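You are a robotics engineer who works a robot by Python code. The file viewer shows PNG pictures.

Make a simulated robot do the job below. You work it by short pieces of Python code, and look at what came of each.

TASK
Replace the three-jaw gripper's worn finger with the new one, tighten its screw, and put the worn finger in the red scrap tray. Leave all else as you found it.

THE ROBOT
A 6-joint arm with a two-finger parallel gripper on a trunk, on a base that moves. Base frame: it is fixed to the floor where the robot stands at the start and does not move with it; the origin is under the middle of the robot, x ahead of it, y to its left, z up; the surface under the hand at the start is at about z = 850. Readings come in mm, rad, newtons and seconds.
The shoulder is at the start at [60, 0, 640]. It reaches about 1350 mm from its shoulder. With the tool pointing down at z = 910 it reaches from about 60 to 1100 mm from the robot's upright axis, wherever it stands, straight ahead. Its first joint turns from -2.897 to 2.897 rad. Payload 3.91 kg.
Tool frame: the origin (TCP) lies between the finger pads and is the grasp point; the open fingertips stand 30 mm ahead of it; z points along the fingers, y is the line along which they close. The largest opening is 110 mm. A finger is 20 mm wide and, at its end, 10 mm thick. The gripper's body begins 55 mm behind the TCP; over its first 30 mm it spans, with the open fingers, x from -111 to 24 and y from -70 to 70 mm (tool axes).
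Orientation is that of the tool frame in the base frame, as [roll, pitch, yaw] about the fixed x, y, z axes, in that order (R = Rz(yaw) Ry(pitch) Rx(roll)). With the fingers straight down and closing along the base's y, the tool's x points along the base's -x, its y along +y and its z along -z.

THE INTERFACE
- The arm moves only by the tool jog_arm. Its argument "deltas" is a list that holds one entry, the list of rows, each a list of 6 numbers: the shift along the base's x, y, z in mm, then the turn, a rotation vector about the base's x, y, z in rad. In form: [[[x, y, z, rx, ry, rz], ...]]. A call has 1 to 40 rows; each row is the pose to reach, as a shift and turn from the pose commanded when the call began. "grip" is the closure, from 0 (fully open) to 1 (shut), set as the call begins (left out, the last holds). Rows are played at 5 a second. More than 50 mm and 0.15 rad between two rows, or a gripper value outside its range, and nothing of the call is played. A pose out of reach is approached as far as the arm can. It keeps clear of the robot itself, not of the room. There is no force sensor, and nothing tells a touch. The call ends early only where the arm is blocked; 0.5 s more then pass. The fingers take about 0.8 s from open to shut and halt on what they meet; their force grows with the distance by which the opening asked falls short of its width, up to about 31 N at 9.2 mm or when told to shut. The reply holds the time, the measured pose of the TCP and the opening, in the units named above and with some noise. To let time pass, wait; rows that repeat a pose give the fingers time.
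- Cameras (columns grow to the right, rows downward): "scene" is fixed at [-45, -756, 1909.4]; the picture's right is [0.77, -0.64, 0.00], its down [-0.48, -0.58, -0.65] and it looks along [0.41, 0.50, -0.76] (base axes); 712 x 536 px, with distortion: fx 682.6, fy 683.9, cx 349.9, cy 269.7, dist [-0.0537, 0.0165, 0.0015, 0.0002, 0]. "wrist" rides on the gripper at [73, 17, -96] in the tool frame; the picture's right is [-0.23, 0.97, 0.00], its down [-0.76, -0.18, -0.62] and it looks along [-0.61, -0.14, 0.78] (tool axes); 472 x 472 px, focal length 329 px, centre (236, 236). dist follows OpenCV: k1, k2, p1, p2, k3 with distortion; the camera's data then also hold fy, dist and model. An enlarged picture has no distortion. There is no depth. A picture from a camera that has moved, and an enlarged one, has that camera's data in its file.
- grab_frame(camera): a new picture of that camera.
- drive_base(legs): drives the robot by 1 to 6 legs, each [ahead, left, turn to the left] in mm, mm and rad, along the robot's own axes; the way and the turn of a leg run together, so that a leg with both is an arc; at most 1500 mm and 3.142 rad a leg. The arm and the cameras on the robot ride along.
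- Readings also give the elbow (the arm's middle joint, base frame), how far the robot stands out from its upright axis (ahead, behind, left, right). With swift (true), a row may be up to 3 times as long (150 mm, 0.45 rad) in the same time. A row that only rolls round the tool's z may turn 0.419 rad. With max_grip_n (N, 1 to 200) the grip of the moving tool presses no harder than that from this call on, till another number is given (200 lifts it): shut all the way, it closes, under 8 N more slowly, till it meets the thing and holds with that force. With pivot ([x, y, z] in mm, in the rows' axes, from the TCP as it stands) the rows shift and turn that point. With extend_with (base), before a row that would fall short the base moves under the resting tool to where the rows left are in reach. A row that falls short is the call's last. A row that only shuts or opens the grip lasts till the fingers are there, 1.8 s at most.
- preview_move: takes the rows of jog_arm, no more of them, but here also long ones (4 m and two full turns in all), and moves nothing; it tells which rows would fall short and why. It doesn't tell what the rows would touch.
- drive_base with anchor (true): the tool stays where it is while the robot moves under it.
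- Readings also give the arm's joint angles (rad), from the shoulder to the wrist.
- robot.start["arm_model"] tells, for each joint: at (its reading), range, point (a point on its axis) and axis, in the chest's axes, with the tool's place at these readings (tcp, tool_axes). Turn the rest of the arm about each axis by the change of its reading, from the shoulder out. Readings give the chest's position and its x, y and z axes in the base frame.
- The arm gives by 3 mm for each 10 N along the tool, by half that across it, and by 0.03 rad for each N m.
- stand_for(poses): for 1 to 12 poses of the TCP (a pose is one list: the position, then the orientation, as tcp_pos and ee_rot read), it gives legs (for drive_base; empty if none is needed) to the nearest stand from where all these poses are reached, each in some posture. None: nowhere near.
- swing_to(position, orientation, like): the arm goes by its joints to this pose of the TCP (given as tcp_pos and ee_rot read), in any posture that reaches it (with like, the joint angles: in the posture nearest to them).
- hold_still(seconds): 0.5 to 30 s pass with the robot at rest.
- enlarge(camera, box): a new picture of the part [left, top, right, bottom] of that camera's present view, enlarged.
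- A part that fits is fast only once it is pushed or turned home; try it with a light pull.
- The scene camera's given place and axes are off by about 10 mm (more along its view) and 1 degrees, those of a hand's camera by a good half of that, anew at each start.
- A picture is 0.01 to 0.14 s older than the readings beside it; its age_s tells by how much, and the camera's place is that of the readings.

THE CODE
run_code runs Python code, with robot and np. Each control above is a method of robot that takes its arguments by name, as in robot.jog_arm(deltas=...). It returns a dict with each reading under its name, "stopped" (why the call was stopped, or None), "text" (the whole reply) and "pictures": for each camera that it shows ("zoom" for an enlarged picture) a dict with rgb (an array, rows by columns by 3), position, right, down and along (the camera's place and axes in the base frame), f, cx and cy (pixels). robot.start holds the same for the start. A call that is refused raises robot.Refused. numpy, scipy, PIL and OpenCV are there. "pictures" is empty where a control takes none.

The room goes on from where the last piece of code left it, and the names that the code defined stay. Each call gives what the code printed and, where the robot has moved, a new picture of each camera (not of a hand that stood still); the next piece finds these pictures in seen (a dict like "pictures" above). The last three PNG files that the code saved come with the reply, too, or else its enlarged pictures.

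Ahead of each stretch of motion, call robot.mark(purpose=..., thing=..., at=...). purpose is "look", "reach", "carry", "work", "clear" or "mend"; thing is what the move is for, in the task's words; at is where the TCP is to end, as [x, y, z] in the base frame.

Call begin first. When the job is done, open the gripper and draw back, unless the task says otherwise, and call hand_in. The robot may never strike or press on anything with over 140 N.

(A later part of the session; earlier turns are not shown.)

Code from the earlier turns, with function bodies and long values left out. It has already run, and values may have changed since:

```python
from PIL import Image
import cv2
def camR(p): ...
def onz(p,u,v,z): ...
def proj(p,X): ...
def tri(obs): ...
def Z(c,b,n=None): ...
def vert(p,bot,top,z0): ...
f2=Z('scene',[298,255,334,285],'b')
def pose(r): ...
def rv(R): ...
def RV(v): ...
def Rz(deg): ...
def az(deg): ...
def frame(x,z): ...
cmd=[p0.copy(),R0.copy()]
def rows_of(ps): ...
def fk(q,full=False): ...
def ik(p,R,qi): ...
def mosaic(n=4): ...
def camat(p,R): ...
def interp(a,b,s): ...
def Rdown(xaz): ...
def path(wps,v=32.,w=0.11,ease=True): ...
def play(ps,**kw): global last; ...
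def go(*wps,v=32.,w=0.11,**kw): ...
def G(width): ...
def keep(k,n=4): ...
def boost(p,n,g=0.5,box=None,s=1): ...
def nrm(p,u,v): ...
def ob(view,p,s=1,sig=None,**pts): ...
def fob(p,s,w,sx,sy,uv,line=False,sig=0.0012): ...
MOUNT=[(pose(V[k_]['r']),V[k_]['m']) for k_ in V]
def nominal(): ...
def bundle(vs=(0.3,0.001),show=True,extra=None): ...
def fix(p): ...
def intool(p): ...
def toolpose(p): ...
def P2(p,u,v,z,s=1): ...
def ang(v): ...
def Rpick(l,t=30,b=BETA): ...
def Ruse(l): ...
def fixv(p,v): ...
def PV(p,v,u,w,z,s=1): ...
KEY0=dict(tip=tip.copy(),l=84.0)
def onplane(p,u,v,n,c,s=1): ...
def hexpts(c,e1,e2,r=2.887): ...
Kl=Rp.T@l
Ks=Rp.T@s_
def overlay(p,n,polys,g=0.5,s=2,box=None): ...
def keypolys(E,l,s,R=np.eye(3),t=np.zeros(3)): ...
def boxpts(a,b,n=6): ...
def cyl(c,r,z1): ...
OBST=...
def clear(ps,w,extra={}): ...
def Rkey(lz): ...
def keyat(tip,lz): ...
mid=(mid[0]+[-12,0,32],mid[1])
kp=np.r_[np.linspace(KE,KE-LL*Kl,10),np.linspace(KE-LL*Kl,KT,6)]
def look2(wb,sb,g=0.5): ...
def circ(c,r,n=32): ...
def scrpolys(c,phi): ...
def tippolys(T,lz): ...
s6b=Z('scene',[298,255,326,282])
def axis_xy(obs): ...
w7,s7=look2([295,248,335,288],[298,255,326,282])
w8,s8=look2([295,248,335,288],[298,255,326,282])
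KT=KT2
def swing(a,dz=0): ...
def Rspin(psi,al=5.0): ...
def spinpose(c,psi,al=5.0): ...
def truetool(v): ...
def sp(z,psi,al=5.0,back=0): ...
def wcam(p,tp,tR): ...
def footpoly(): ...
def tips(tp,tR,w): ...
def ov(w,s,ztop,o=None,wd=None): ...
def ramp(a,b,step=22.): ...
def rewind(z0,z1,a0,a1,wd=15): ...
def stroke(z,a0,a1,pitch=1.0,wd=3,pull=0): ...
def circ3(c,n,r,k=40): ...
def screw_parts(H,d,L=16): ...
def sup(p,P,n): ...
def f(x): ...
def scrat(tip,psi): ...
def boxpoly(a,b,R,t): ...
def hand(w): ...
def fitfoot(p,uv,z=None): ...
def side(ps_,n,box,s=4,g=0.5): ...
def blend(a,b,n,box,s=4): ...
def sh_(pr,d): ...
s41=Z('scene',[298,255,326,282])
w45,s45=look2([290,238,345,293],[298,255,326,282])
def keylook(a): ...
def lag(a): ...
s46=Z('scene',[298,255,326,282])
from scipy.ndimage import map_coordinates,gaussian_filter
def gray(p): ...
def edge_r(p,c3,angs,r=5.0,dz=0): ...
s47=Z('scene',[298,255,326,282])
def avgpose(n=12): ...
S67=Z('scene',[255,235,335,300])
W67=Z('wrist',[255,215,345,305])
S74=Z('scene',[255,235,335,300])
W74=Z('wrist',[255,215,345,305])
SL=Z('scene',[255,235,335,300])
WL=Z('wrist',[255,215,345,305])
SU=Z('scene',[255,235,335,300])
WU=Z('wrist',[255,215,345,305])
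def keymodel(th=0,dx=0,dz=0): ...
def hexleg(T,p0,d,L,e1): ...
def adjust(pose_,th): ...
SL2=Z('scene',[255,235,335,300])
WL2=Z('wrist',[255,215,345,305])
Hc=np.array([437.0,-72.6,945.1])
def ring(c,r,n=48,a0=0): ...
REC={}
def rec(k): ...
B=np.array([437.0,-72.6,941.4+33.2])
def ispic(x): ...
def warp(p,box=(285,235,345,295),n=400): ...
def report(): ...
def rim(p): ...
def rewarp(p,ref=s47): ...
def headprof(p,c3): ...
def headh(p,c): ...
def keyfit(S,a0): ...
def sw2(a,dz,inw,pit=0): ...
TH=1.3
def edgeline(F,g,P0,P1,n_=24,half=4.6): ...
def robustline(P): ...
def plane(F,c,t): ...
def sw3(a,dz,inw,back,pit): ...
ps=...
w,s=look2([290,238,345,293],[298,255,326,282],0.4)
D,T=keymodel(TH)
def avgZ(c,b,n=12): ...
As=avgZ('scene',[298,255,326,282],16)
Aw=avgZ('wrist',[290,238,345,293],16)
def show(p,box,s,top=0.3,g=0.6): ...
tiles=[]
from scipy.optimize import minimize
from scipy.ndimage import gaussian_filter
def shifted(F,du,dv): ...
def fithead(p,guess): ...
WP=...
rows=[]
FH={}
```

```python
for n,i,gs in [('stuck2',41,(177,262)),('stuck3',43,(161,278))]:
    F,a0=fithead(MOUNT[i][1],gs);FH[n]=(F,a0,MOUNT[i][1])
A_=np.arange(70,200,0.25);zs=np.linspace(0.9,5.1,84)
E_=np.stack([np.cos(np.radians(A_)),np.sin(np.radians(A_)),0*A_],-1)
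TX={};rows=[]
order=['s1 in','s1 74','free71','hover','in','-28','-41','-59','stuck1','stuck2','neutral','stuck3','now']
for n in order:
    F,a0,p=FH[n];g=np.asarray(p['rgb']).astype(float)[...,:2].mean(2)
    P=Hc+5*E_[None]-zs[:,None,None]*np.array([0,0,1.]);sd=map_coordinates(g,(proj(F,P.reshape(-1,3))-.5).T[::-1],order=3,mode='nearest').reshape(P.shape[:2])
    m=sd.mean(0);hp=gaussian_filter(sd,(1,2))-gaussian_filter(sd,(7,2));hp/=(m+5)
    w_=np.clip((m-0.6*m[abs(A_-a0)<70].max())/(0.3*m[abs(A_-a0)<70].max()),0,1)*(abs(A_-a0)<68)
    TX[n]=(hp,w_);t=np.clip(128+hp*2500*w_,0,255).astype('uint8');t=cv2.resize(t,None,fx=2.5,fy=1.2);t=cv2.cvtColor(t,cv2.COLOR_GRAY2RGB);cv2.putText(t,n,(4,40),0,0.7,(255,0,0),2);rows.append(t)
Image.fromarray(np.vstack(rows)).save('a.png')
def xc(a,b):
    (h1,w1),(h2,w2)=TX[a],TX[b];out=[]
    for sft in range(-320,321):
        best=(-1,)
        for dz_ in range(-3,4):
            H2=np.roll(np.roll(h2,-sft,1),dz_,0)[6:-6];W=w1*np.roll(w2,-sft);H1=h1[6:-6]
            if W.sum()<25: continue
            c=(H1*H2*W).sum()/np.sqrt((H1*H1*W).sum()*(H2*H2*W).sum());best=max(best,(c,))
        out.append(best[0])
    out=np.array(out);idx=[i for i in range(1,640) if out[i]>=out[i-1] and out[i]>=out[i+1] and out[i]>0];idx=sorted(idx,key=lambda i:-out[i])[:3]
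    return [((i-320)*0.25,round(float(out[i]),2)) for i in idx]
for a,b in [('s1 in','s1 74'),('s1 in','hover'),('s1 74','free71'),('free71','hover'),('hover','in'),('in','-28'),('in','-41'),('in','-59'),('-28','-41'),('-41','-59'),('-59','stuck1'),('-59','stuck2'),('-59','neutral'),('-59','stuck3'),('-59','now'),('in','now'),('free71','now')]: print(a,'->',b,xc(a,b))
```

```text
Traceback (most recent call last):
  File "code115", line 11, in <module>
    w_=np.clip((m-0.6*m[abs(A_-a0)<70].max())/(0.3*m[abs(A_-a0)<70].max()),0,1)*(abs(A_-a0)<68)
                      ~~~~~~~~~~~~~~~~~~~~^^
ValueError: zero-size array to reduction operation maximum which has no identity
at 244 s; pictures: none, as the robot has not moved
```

```python
TX={};rows=[]
for n in order:
    F,a0,p=FH[n];a0%=360;g=np.asarray(p['rgb']).astype(float)[...,:2].mean(2)
    P=Hc+5*E_[None]-zs[:,None,None]*np.array([0,0,1.]);sd=map_coordinates(g,(proj(F,P.reshape(-1,3))-.5).T[::-1],order=3,mode='nearest').reshape(P.shape[:2])
    m=sd.mean(0);hp=gaussian_filter(sd,(1,2))-gaussian_filter(sd,(7,2));hp/=(m+5);mx=m[abs(A_-a0)<62].max()
    w_=np.clip((m-0.6*mx)/(0.3*mx),0,1)*(abs(A_-a0)<62)
    TX[n]=(hp,w_);t=np.clip(128+hp*2500*w_,0,255).astype('uint8');t=cv2.resize(t,None,fx=2.5,fy=1.2);t=cv2.cvtColor(t,cv2.COLOR_GRAY2RGB);cv2.putText(t,n,(4,40),0,0.7,(255,0,0),2);rows.append(t)
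Image.fromarray(np.vstack(rows)).save('a.png')
def xc(a,b):
    (h1,w1),(h2,w2)=TX[a],TX[b];out=[]
    for sft in range(-320,321):
        W=w1*np.roll(w2,-sft);m=W>0;best=-1
        if W.sum()>=25:
            H1=h1[6:-6][:,m];Hs=np.roll(h2,-sft,1)[:,m];Wm=W[m]
            for dz_ in range(-3,4):
                H2=np.roll(Hs,dz_,0)[6:-6];best=max(best,(H1*H2*Wm).sum()/np.sqrt((H1*H1*Wm).sum()*(H2*H2*Wm).sum()))
        out.append(best)
    out=np.array(out);idx=[i for i in range(1,640) if out[i]>=out[i-1] and out[i]>=out[i+1] and out[i]>0];idx=sorted(idx,key=lambda i:-out[i])[:3]
    return [((i-320)*0.25,round(float(out[i]),2)) for i in idx]
for a,b in [('s1 in','s1 74'),('s1 in','hover'),('s1 74','free71'),('free71','hover'),('hover','in'),('in','-28'),('in','-41'),('in','-59'),('-28','-41'),('-41','-59'),('-59','stuck1'),('-59','stuck2'),('-59','neutral'),('-59','stuck3'),('-59','now'),('in','now'),('free71','now')]: print(a,'->',b,xc(a,b))
```

```text
s1 in -> s1 74 [(-32.25, 0.12), (-46.75, 0.1), (-43.25, 0.08)]
s1 in -> hover [(-17.75, 0.34), (-4.75, 0.27), (11.0, 0.25)]
s1 74 -> free71 [(11.25, 0.3), (4.0, 0.22), (-5.0, 0.09)]
free71 -> hover [(24.25, 0.3), (33.0, 0.09), (34.5, 0.08)]
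hover -> in [(12.5, 0.43), (-0.75, 0.29), (5.0, 0.25)]
in -> -28 [(-22.25, 0.38), (-1.0, 0.34), (-8.25, 0.29)]
in -> -41 [(-28.0, 0.36), (-6.5, 0.27), (-9.75, 0.26)]
in -> -59 [(-12.5, 0.39), (-19.5, 0.38), (-24.5, 0.34)]
-28 -> -41 [(-6.0, 0.48), (5.75, 0.32), (-18.75, 0.28)]
-41 -> -59 [(-9.0, 0.29), (-8.5, 0.29), (1.25, 0.24)]
-59 -> stuck1 [(-3.25, 0.4), (1.75, 0.34), (-9.0, 0.27)]
-59 -> stuck2 [(-4.75, 0.13), (-10.25, 0.1), (12.5, 0.1)]
-59 -> neutral [(11.75, 0.18), (15.5, 0.1), (7.75, 0.08)]
-59 -> stuck3 [(2.75, 0.77), (-8.25, 0.4), (7.25, 0.36)]
-59 -> now [(15.25, 0.27), (12.0, 0.24), (1.75, 0.13)]
in -> now [(-16.5, 0.46), (-8.75, 0.44), (-31.0, 0.29)]
free71 -> now [(1.75, 0.34), (11.0, 0.25), (16.0, 0.11)]
at 244 s; pictures: a.png
```

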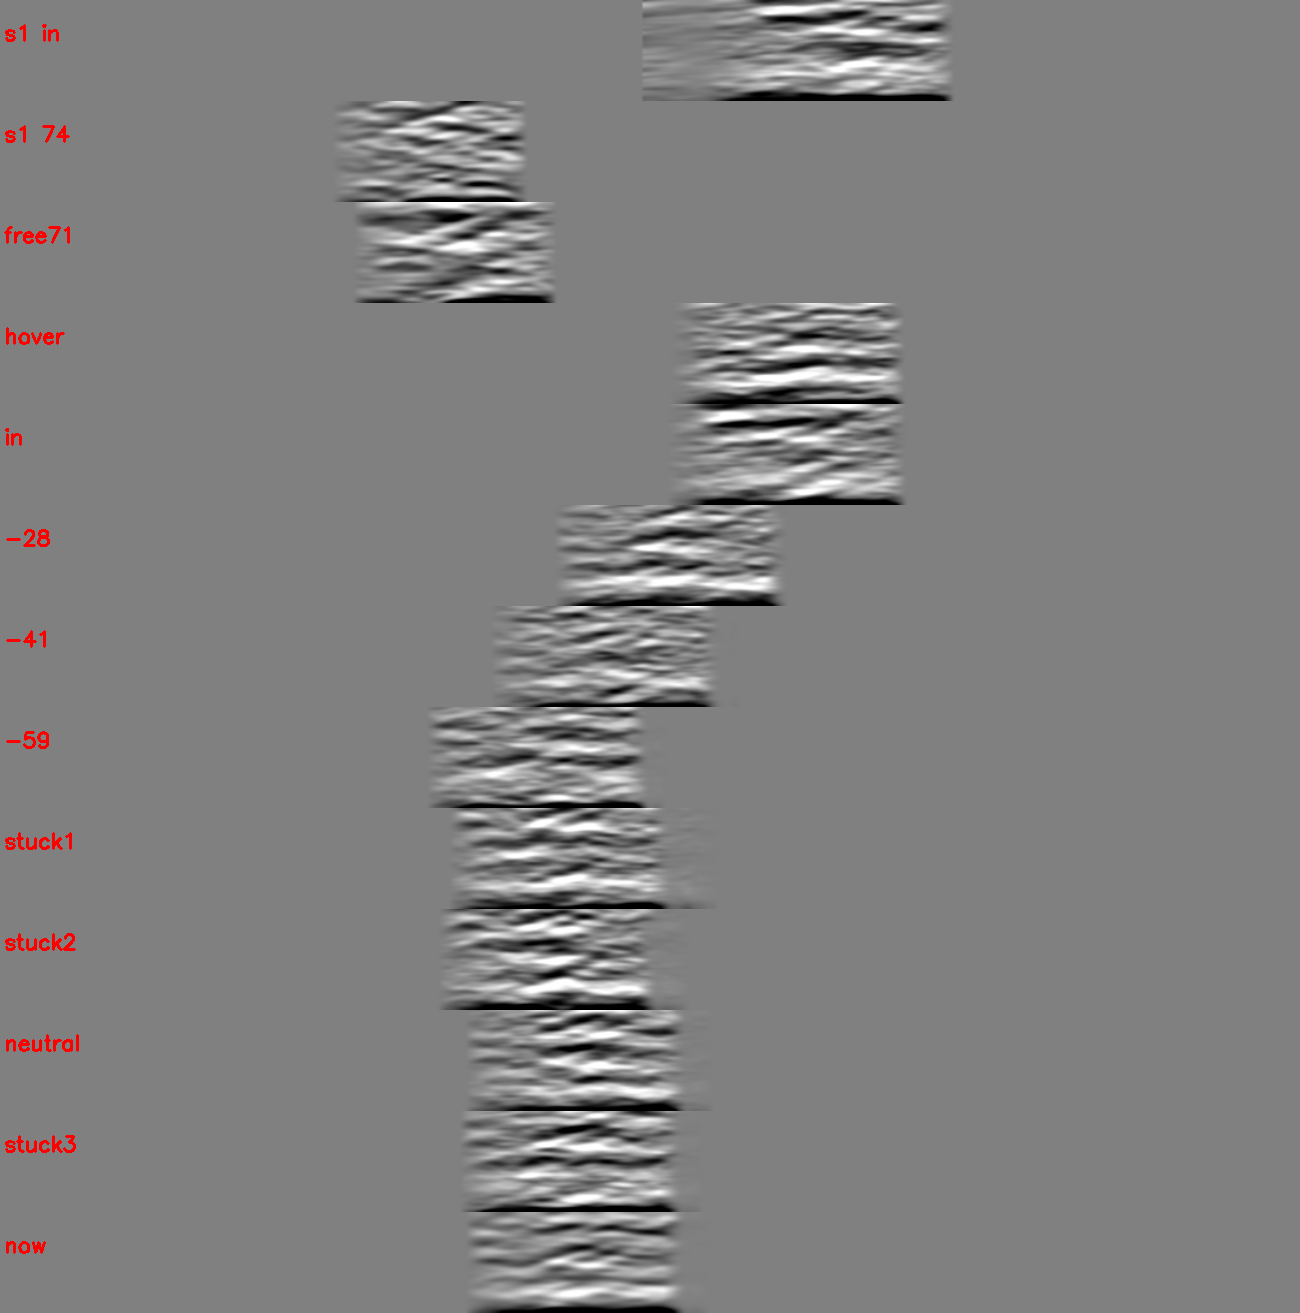

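```python
def outline(n,z=5.75):
    F,a0,p=FH[n];a0%=360;g=np.asarray(p['rgb']).astype(float).mean(2);As_=np.arange(a0-78,a0+78,0.5);out=[];sc=[]
    c3=Hc-[0,0,z]
    for a in As_:
        q=proj(F,c3+4.95*az(a));q2=proj(F,c3+4.95*az(a+0.5));t=(q2-q)/np.linalg.norm(q2-q);nn=np.array([t[1],-t[0]]);k=(proj(F,c3+5.95*az(a))-q)@nn;nn*=np.sign(k)
        s_=np.linspace(-5,5,101);v=map_coordinates(g,(q[None]+s_[:,None]*nn-.5).T[::-1],order=3);gr=np.clip(np.gradient(v),0,None)**2
        out.append((gr*s_).sum()/gr.sum());sc.append(abs(k))
    return As_,np.array(out),np.array(sc)
OL={n:outline(n) for n in order}
def spec(n,Ns):
    A,o,sc=OL[n];x=(A-A.mean())/80;Bs=np.polynomial.legendre.legvander(x,7);res=[]
    for N in Ns:
        M=np.c_[Bs,sc*np.cos(np.radians(N*A)),sc*np.sin(np.radians(N*A))];c=np.linalg.lstsq(M,o,rcond=None)[0];res.append((np.hypot(*c[-2:]),np.degrees(np.arctan2(c[-1],c[-2]))/N))
    return np.array(res)
Ns=np.arange(12,70,2)
print(Ns);print((np.mean([spec(n,Ns)[:,0] for n in order],0)*1e3).round(1))
img=np.full((len(order)*80,1400,3),255,'uint8')
for i,n in enumerate(order):
    A,o,sc=OL[n];x=(A-A.mean())/80;r_=o-np.polynomial.legendre.legval(x,np.polynomial.legendre.legfit(x,o,7))
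    cv2.polylines(img,[np.c_[(A-40)*5.8,i*80+40-r_*90].astype(np.int32)],False,(0,0,0),1,cv2.LINE_AA);cv2.putText(img,n,(4,i*80+20),0,0.6,(255,0,0),1)
Image.fromarray(img).save('a.png')
```

```text
[12 14 16 18 20 22 24 26 28 30 32 34 36 38 40 42 44 46 48 50 52 54 56 58 60 62 64 66 68]
[31.  21.3 14.7 15.  13.8 14.7 11.3  6.5 10.6 10.4  8.3  7.4  6.4  6.7  5.5  5.2  4.8  7.4  5.5  4.4  4.4  3.1  4.2  3.3  3.   2.9  3.3  3.4  2.9]
at 244 s; pictures: a.png
```

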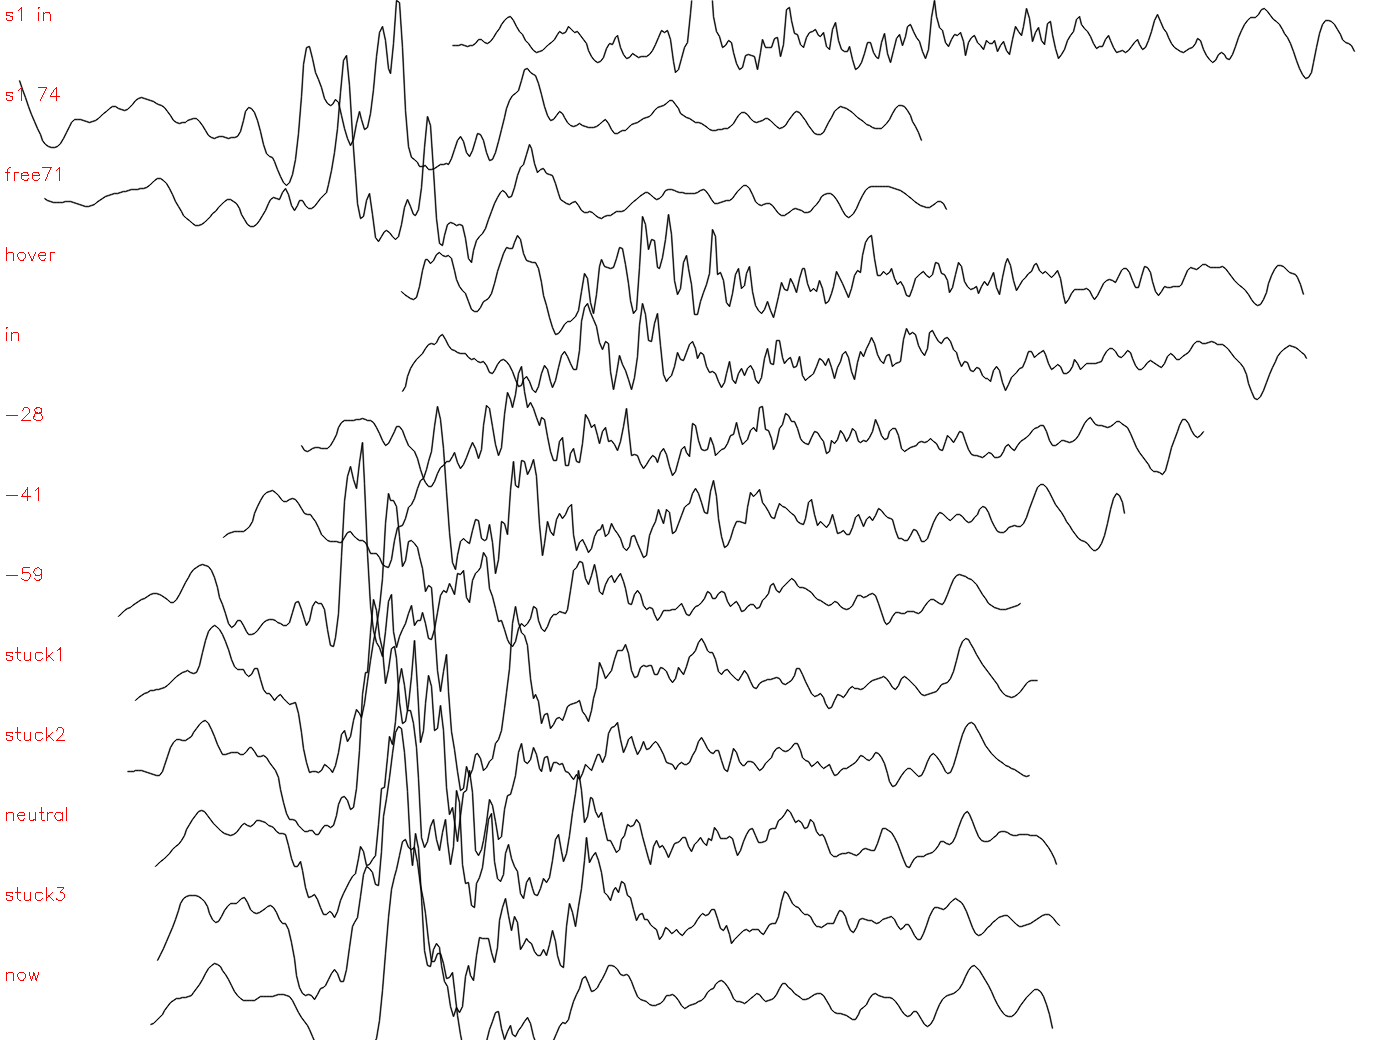

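```python
def cast(F,box,s,phi,keyyaw=None,kc=(0,0),AF=5.2,Rc=3.45,slope=1.0):
    u,v=np.meshgrid(np.arange(box[0],box[2],1/s)+.5/s,np.arange(box[1],box[3],1/s)+.5/s)
    d=np.stack([(u-F['cx'])/F['f'],(v-F['cy'])/F['f'],np.ones_like(u)],-1)@camR(F).T;o=F['position']
    def at(z): return o+d*((z-o[2])/d[...,2])[...,None]-Hc
    def hexd(P,a): return np.max([P[...,0]*np.cos(np.radians(a+30+60*k))+P[...,1]*np.sin(np.radians(a+30+60*k)) for k in range(6)],0)
    lab=np.zeros(u.shape,int)
    for h in np.r_[np.arange(8,0,-0.04),np.arange(0,-3,-0.015)]:
        P=at(Hc[2]+h);r=np.hypot(P[...,0],P[...,1]);free=lab==0
        if keyyaw is not None: lab[free&(hexd(P-[kc[0],kc[1],0],keyyaw)<2.48)]=4;free=lab==0
        if h<=0:
            solid=(r<5)&(hexd(P,phi)>AF/2)&(r>Rc+h*slope)
            kind=np.where(h>-0.02,1,np.where(r<Rc+h*slope+0.06,2,3));lab[free&solid]=kind[free&solid] if np.ndim(kind) else kind
    return np.array([[255,255,255],[150,150,150],[255,160,0],[0,0,0],[70,70,110]],'uint8')[lab]
def strip(n,ky,phis,c,hw=62,s=2.2):
    F,a0,p=FH[n];c=proj(F,Hc).round().astype(int);box=[c[0]-hw,c[1]-hw,c[0]+hw,c[1]+hw]
    t=[show(p,box,2,0.3)]+[cast(F,box,2,ph,ky) for ph in phis]
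    for x,l_ in zip(t,[n]+[str(x) for x in phis]): cv2.putText(x,l_,(4,240),0,0.7,(255,0,0),2)
    return np.hstack(t)
Image.fromarray(np.vstack([strip('hover',None,[35,45,55,5,20],None),strip('in',215,[35,45,55,5,20],None),strip('-28',198.6,[22,35,45,55,5],None),strip('-41',185.6,[9,20,35,45,55],None),strip('now',172.3,[52,2,15,25,35],None)])).save('a.png')
```

```text
at 244 s; pictures: a.png
```

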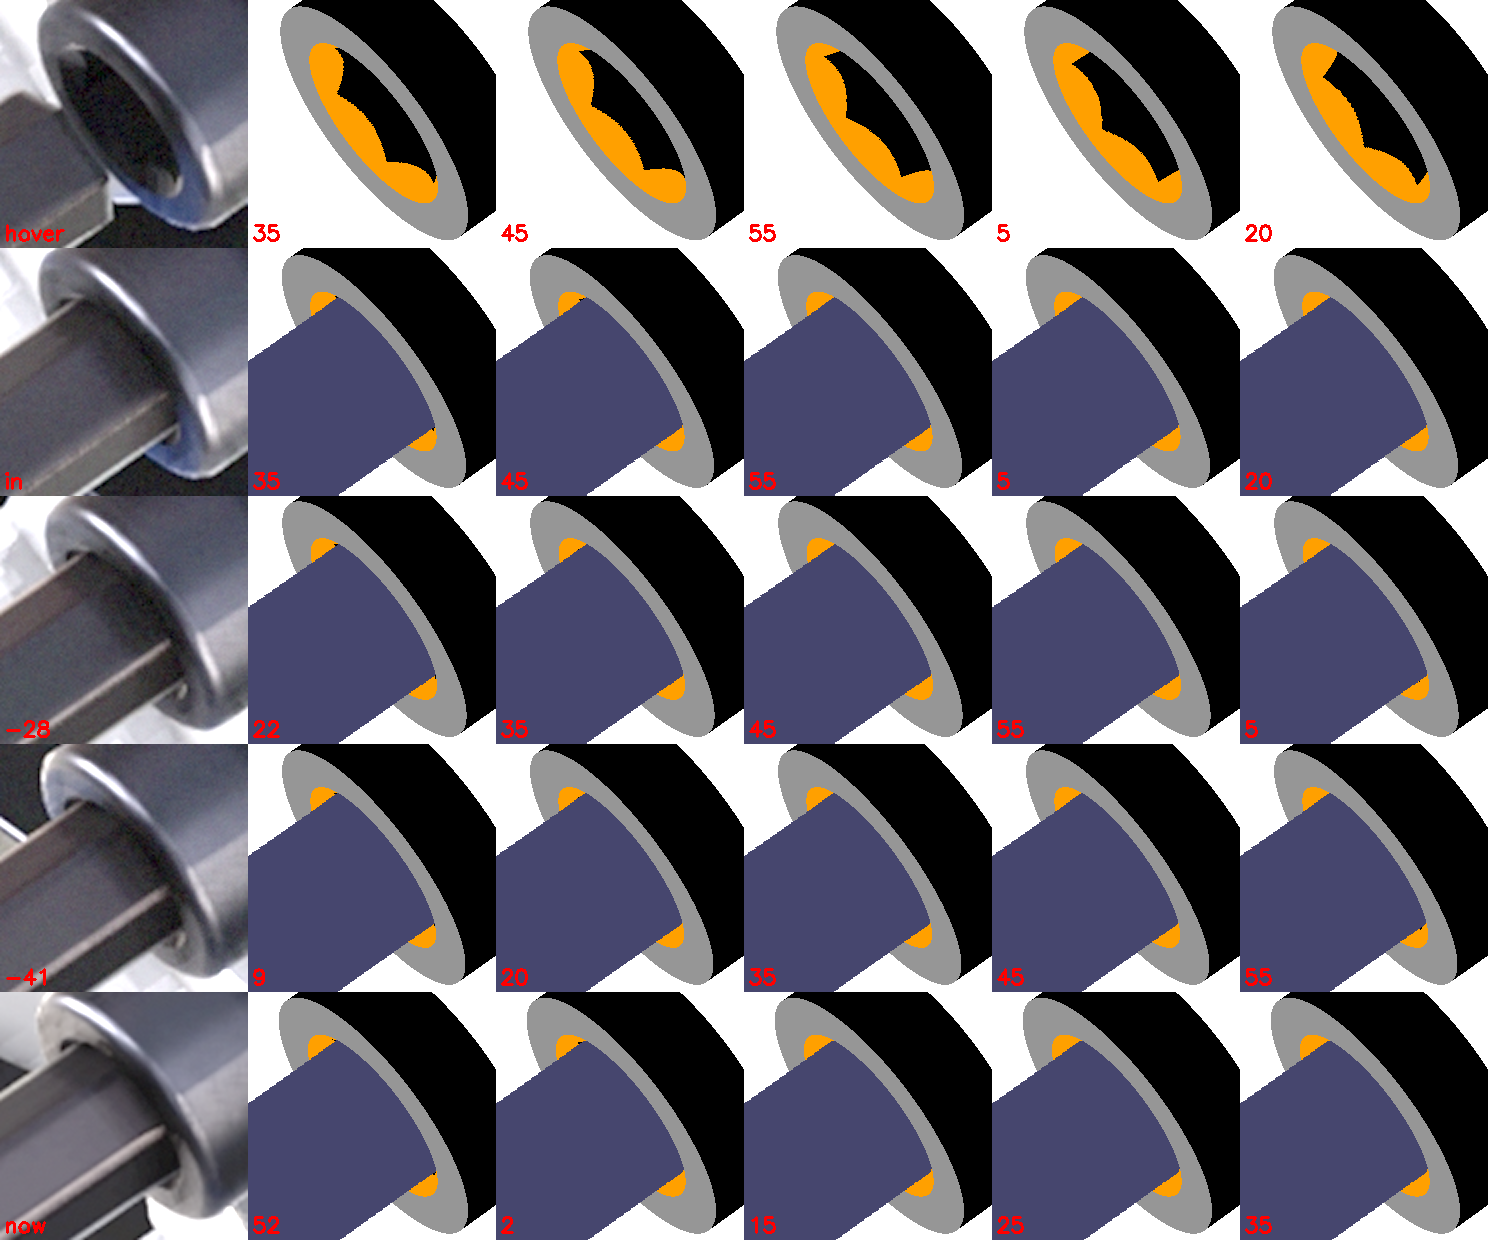

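```python
from scipy.optimize import least_squares
rec('now')
def keypose(S,W,a0,dz0=0):
    F=fix(S);g=np.asarray(S['rgb']).astype(float).mean(2);dz=np.array([0,0,dz0])
    E=edgeline(F,g,B+dz+22*az(a0),B+dz+62*az(a0));top=E[1] if E[1][:,1].mean()<E[0][:,1].mean() else E[0];c,t,k1=robustline(top);nl=plane(F,c,t)
    E=edgeline(F,g,B+dz-[0,0,12],B+dz-[0,0,24]);ns=[plane(F,*robustline(e)[:2]) for e in E]
    ns=ns[0]+ns[1]*np.sign(ns[0]@ns[1]);ns/=np.linalg.norm(ns)
    Fw,_,p=W;gw=np.asarray(p['rgb']).astype(float).mean(2)
    E=edgeline(Fw,gw,Hc+[0,0,3.2+dz0*0.3],Hc+[0,0,7.2+dz0*0.3],half=2.4);nw=[]
    for e in E: c2,t2,k2=robustline(e);nw.append((k2,plane(Fw,c2,t2)))
    if min(nw[0][0],nw[1][0])>=18: n2=nw[0][1]+nw[1][1]*np.sign(nw[0][1]@nw[1][1]);n2/=np.linalg.norm(n2)
    else: n2=max(nw,key=lambda x:x[0])[1]
    # the short leg passes through the socket's centre: use its offset in the scene picture for that lean
    ax=np.cross(ns,n2);ax*=np.sign(ax[2]);ax/=np.linalg.norm(ax)
    Ld=np.cross(nl,ax);Ld*=np.sign(Ld@az(a0));Ld/=np.linalg.norm(Ld)
    P0=np.array([437.0,-72.6,943.5]);sg=np.sign(nl[2]);nl=nl*sg
    side=np.cross(ax,Ld);rr=max((2.887*(np.cos(np.radians(60*k))*ax+np.sin(np.radians(60*k))*side))@nl for k in range(6))
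    h=((F['position']-P0)@nl-rr)/(ax@nl)
    yaw=np.degrees(np.arctan2(Ld[1],Ld[0]))%360
    return 'yaw %.2f cant in %.2f back %.2f  bend z %.2f'%(yaw,np.degrees(ax@-az(yaw)),np.degrees(ax@az(yaw+90)),943.5+h),nw[0][0],nw[1][0]
FH['67']=fithead(W67,(275,316))+(W67,);FH['74stuck']=fithead(WL,(297,277))+(WL,);FH['71.5']=fithead(WU,(272,292))+(WU,)
for n,S,a0,d0 in [('67',S67,158,0),('s1 74',S74,151,0),('74stuck',SL,149,0),('71.5',SU,152,0),('free71',SL2,153,5),('-28',REC[-28]['S'],198,0),('-41',REC[-41]['S'],185,0),('-59',REC[-59]['S'],167,0),('stuck1',REC['stuck']['S'],168,0),('neutral',REC['neutral']['S'],173,0),('stuck3',REC['stuck3']['S'],172,0),('now',REC['now']['S'],171,0)]:
    try: print(n,keypose(S,FH[n],a0,d0))
    except Exception as e: print(n,e)
Image.fromarray(np.hstack([show(REC[k_]['E'],[40,90,240,260],1.6,0.6) for k_ in ('in',-28,-59,'neutral','now')])).save('a.png')
```

```text
67 ('yaw 158.45 cant in -0.37 back -0.06  bend z 974.77', np.int64(24), np.int64(23))
s1 74 ('yaw 151.24 cant in 0.15 back -0.94  bend z 974.20', np.int64(24), np.int64(19))
74stuck ('yaw 151.30 cant in 4.39 back 0.11  bend z 974.97', np.int64(24), np.int64(24))
71.5 ('yaw 151.81 cant in 0.65 back 0.81  bend z 974.16', np.int64(24), np.int64(24))
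free71 ('yaw 153.61 cant in 0.65 back -0.62  bend z 978.38', np.int64(24), np.int64(24))
-28 ('yaw 198.41 cant in -0.80 back 0.32  bend z 972.79', np.int64(23), np.int64(22))
-41 ('yaw 186.59 cant in -1.22 back 0.76  bend z 976.58', np.int64(21), np.int64(20))
-59 ('yaw 167.29 cant in -0.44 back -0.07  bend z 974.74', np.int64(21), np.int64(15))
stuck1 ('yaw 170.28 cant in 2.88 back 1.01  bend z 974.82', np.int64(24), np.int64(24))
neutral ('yaw 173.22 cant in 0.30 back 0.87  bend z 974.32', np.int64(21), np.int64(21))
stuck3 ('yaw 173.84 cant in 1.28 back 1.45  bend z 975.48', np.int64(19), np.int64(24))
now ('yaw 172.32 cant in 0.49 back 1.18  bend z 975.85', np.int64(23), np.int64(24))
at 244 s; pictures: a.png
```

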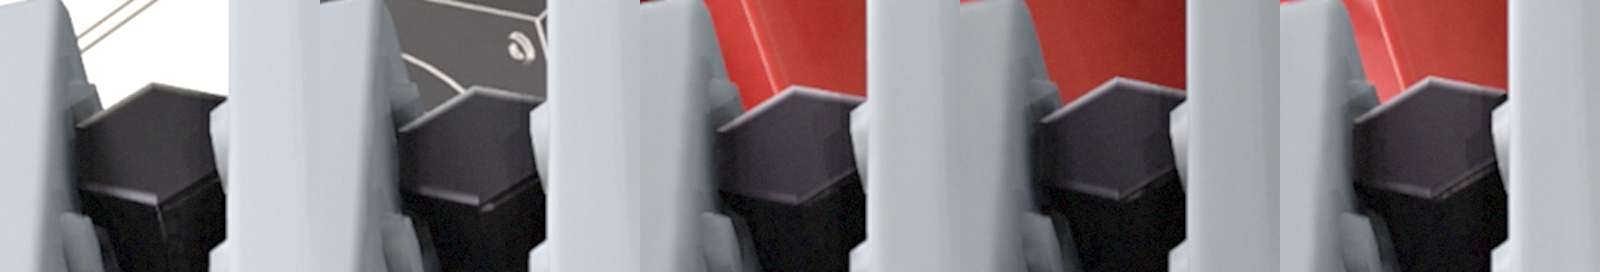

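```python
ps=[sw3(a,6.3,0.8,0.8,22) for a in (-52,-50.6,-49.2,-48,-47)]
play(ps);aK=-47;report()
w,s=look2([290,238,345,293],[298,255,326,282],0.4);print(rim(s))
D,T=keymodel(TH);overlay(intool(w),'a',hexleg(T,KT,-Ks,22,Kl))
```

```text
t 245.9 cmd [350.7 -51.8 989. ] err [-1.8  0.6  0.4] rot [ 5.  0. -3.] w 4.0 
leg 179.1 tang -0.6 rad 1.8 dz 0.4 | roll -4.8 pitch -0.5 yaw -2.7 4.0
off [-0.46  1.66  0.42] [ 6.7  2.3 -1.8]
376.64
at 246 s; pictures: scene, wrist, b.png, a.png
```

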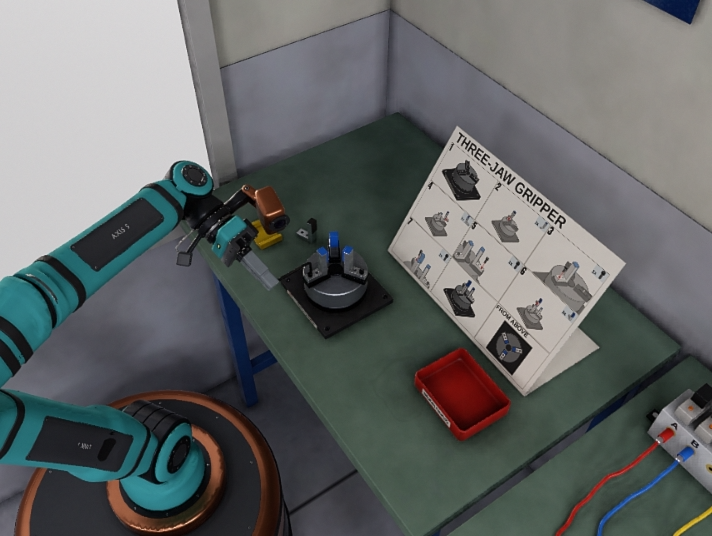

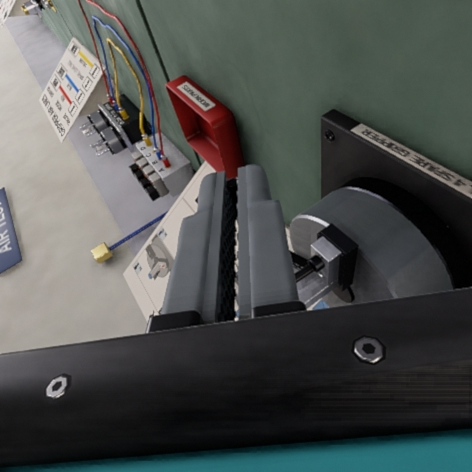

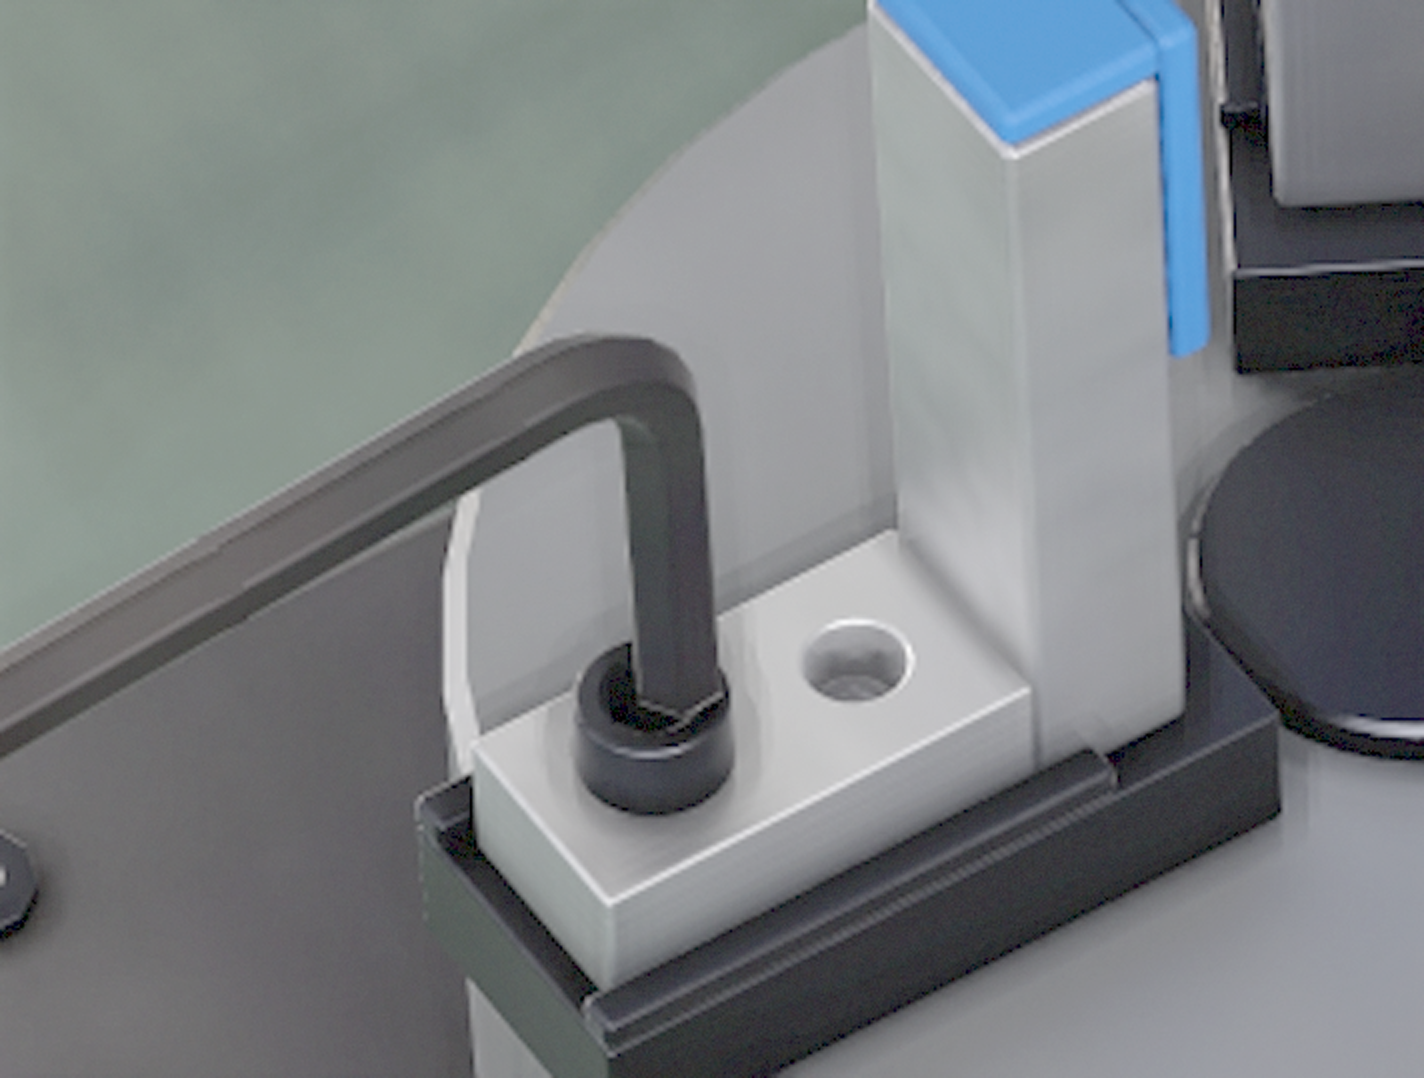

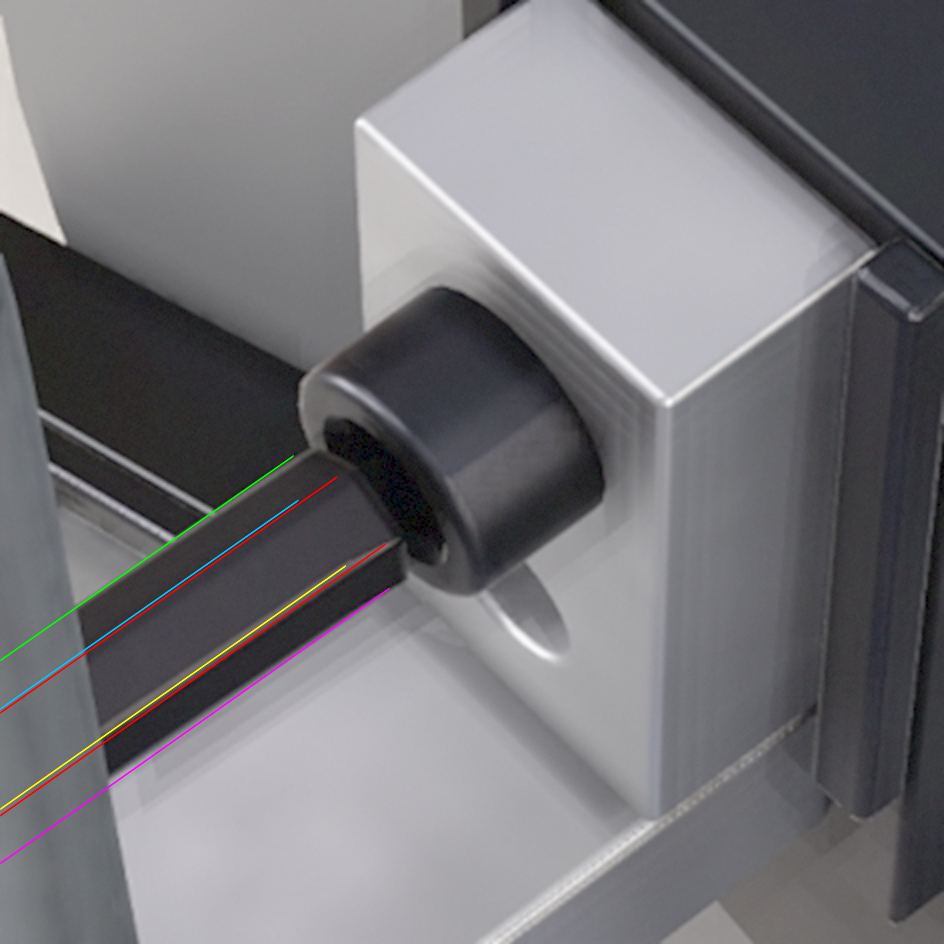

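```python
As=avgZ('scene',[298,255,326,282],12);Aw=avgZ('wrist',[290,238,345,293],16);print(rim(As))
FH['out']=fithead(Aw,(193,244))+(Aw,)
F=FH['out'][0];c=proj(F,Hc).round().astype(int);box=[c[0]-62,c[1]-62,c[0]+62,c[1]+62]
t=[show(Aw,box,4,0.18,0.7)]+[cast(F,box,2,ph,None) for ph in (45,55,5,15,25,35)]
for x,l_ in zip(t[1:],(45,55,5,15,25,35)): cv2.putText(x,str(l_),(4,240),0,0.7,(255,0,0),2)
Image.fromarray(np.hstack([t[0],np.vstack([np.hstack(t[1:4]),np.hstack(t[4:7])])])).save('a.png')
Image.fromarray(show(As,[277,312,377,392],9,0.18,0.7)).save('b.png')
```

```text
376.64
at 246 s; pictures: a.png, b.png
```

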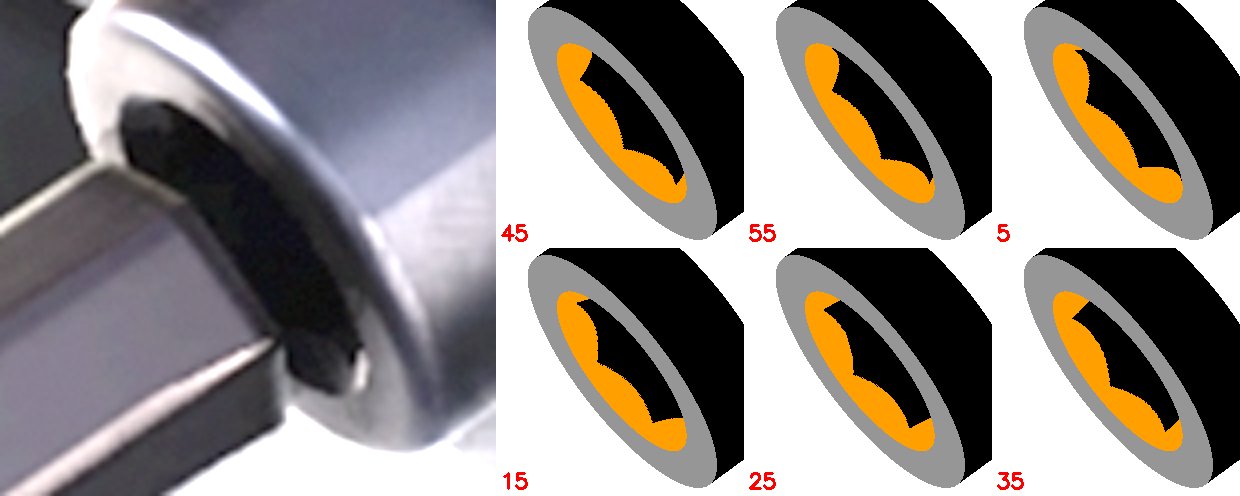

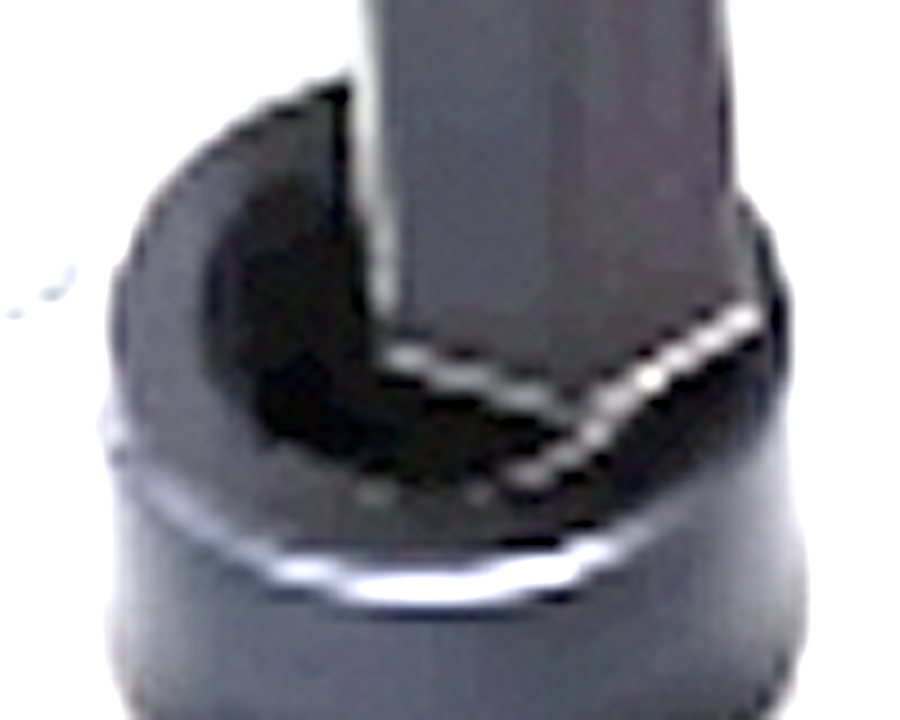

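```python
def shift(p,q,box):
    a=gaussian_filter(np.asarray(p['rgb']).astype(float).mean(2),1.0);b=gaussian_filter(np.asarray(q['rgb']).astype(float).mean(2),1.0)
    a=a-gaussian_filter(a,5);b=b-gaussian_filter(b,5);v,u=np.mgrid[box[1]:box[3],box[0]:box[2]];A0=a[v,u]
    def c(x): Bq=map_coordinates(b,[v+x[1],u+x[0]],order=1);return -np.sum(A0*Bq)/np.sqrt(np.sum(A0**2)*np.sum(Bq**2))
    r=minimize(c,[0.3,0.3],method='Nelder-Mead',options=dict(initial_simplex=[[0,0],[1,0],[0,1]]));return r.x.round(2),round(-r.fun,2)
regs={'foot corner':[280,425,335,470],'hole':[395,303,462,356],'foot/post corner':[485,320,530,365],'jaw corner':[590,335,650,420],'post top':[480,50,560,100],'head':[290,368,365,412]}
for n,p in [('worn',s6b),('new finger-tight',s41),('after stroke 1',REC['in']['H'])]:
    print(n,'-> now',{k:shift(p,As,b) for k,b in regs.items()})
```

```text
worn -> now {'foot corner': (array([3.29, 1.72]), np.float64(0.99)), 'hole': (array([2.78, 1.32]), np.float64(0.98)), 'foot/post corner': (array([2.93, 1.03]), np.float64(0.99)), 'jaw corner': (array([ 0.7 , -0.11]), np.float64(0.92)), 'post top': (array([2.64, 1.45]), np.float64(0.91)), 'head': (array([0.1 , 0.82]), np.float64(0.97))}
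new finger-tight -> now {'foot corner': (array([2.45, 1.9 ]), np.float64(0.98)), 'hole': (array([1.96, 1.48]), np.float64(0.99)), 'foot/post corner': (array([2.05, 1.21]), np.float64(0.99)), 'jaw corner': (array([ 0.64, -0.1 ]), np.float64(0.94)), 'post top': (array([1.84, 1.08]), np.float64(0.96)), 'head': (array([-0.  ,  0.33]), np.float64(0.97))}
after stroke 1 -> now {'foot corner': (array([-0.07,  0.49]), np.float64(0.98)), 'hole': (array([-0.19,  0.17]), np.float64(0.99)), 'foot/post corner': (array([-0.22,  0.1 ]), np.float64(1.0)), 'jaw corner': (array([-0.09, -0.01]), np.float64(1.0)), 'post top': (array([-0.5 , -0.04]), np.float64(0.93)), 'head': (array([-0.05,  0.16]), np.float64(0.97))}
at 246 s; pictures: none, as the robot has not moved
```

```python
Pq,Rp=adjust(KEY0['cmd3'],TH)
up=swing(-47,38);up=(up[0]+[-8,8,0],up[1])
wps=[(cmd[0]+[-0.5,0,9],cmd[1]),up,(mid[0]+[0,0,5],mid[1]),(Pq+[-4,-4,48],Rp),(Pq+[0,0,12],Rp)]
ps=path(wps,v=34,w=0.12)
D,T=keymodel(TH);print(len(ps),clear(ps,4,{'key':T(kp)}),list(OBST))
print(robot.preview_move(deltas=[rows_of(ps)])['text'][:300])
WF=np.array([545,67,0]);print('key to worn finger',min(np.linalg.norm((T(kp)@R.T+p-WF)[:,:2],axis=1).min() for p,R in ps))
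```

```text
22 {'body': (61.1, 'table', 21), 'copper': (67.7, 'table', 21), 'cam': (98.9, 'table', 21), 'fing': (16.3, 'table', 21), 'key': (20.4, 'p1', 0)} ['table', 'chuck', 'plate', 'p2', 'p3', 'board', 'jaw2', 'worn', 'p1']
every row is in reach
key to worn finger 61.108534547677785
at 246 s; pictures: scene, wrist
```

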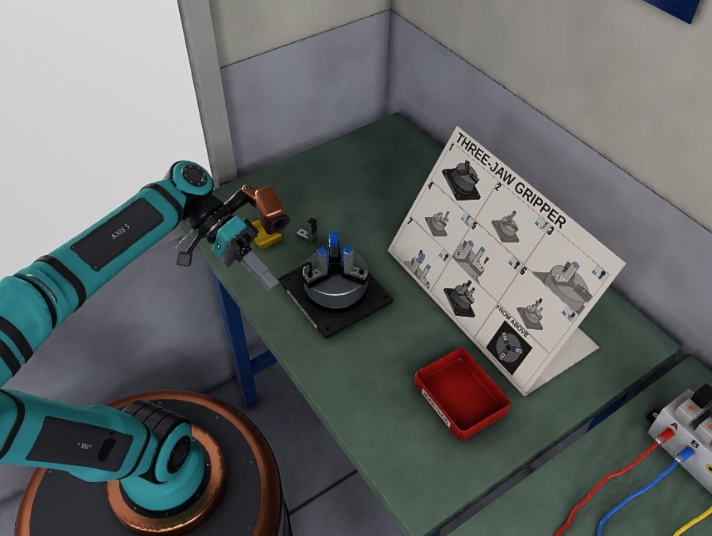

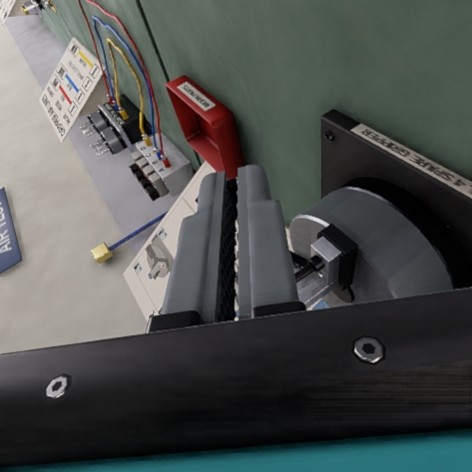

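```python
robot.mark(purpose='carry',thing='the hex key, back to its yellow rest',at=[float(x) for x in Pq])
play(ps)
s=Z('scene',[235,195,315,265]);w=Z('wrist',[180,130,330,300]);boost(w,'a',0.5,s=2);boost(s,'b',0.5,s=2)
So=avgZ('scene',[298,255,326,282],6);print(rim(So))
F=fix(So);box=[277,305,377,405]
t=[show(So,box,4,0.4,0.6)]+[cast(shifted(F,0,0),box,2,ph,None) for ph in (35,45,55,5)]
for x,l_ in zip(t[1:],(35,45,55,5)): cv2.putText(x,str(l_),(4,190),0,0.7,(255,0,0),2)
Image.fromarray(np.hstack([t[0],np.vstack([np.hstack(t[1:3]),np.hstack(t[3:5])])])).save('c.png')
```

```text
t 251.1 cmd [457.4 203.3 897.8] err [-3.   1.3  0.1] rot [-3.  0.  2.] w 4.0 
376.41
at 251 s; pictures: scene, wrist, a.png, b.png, c.png
```

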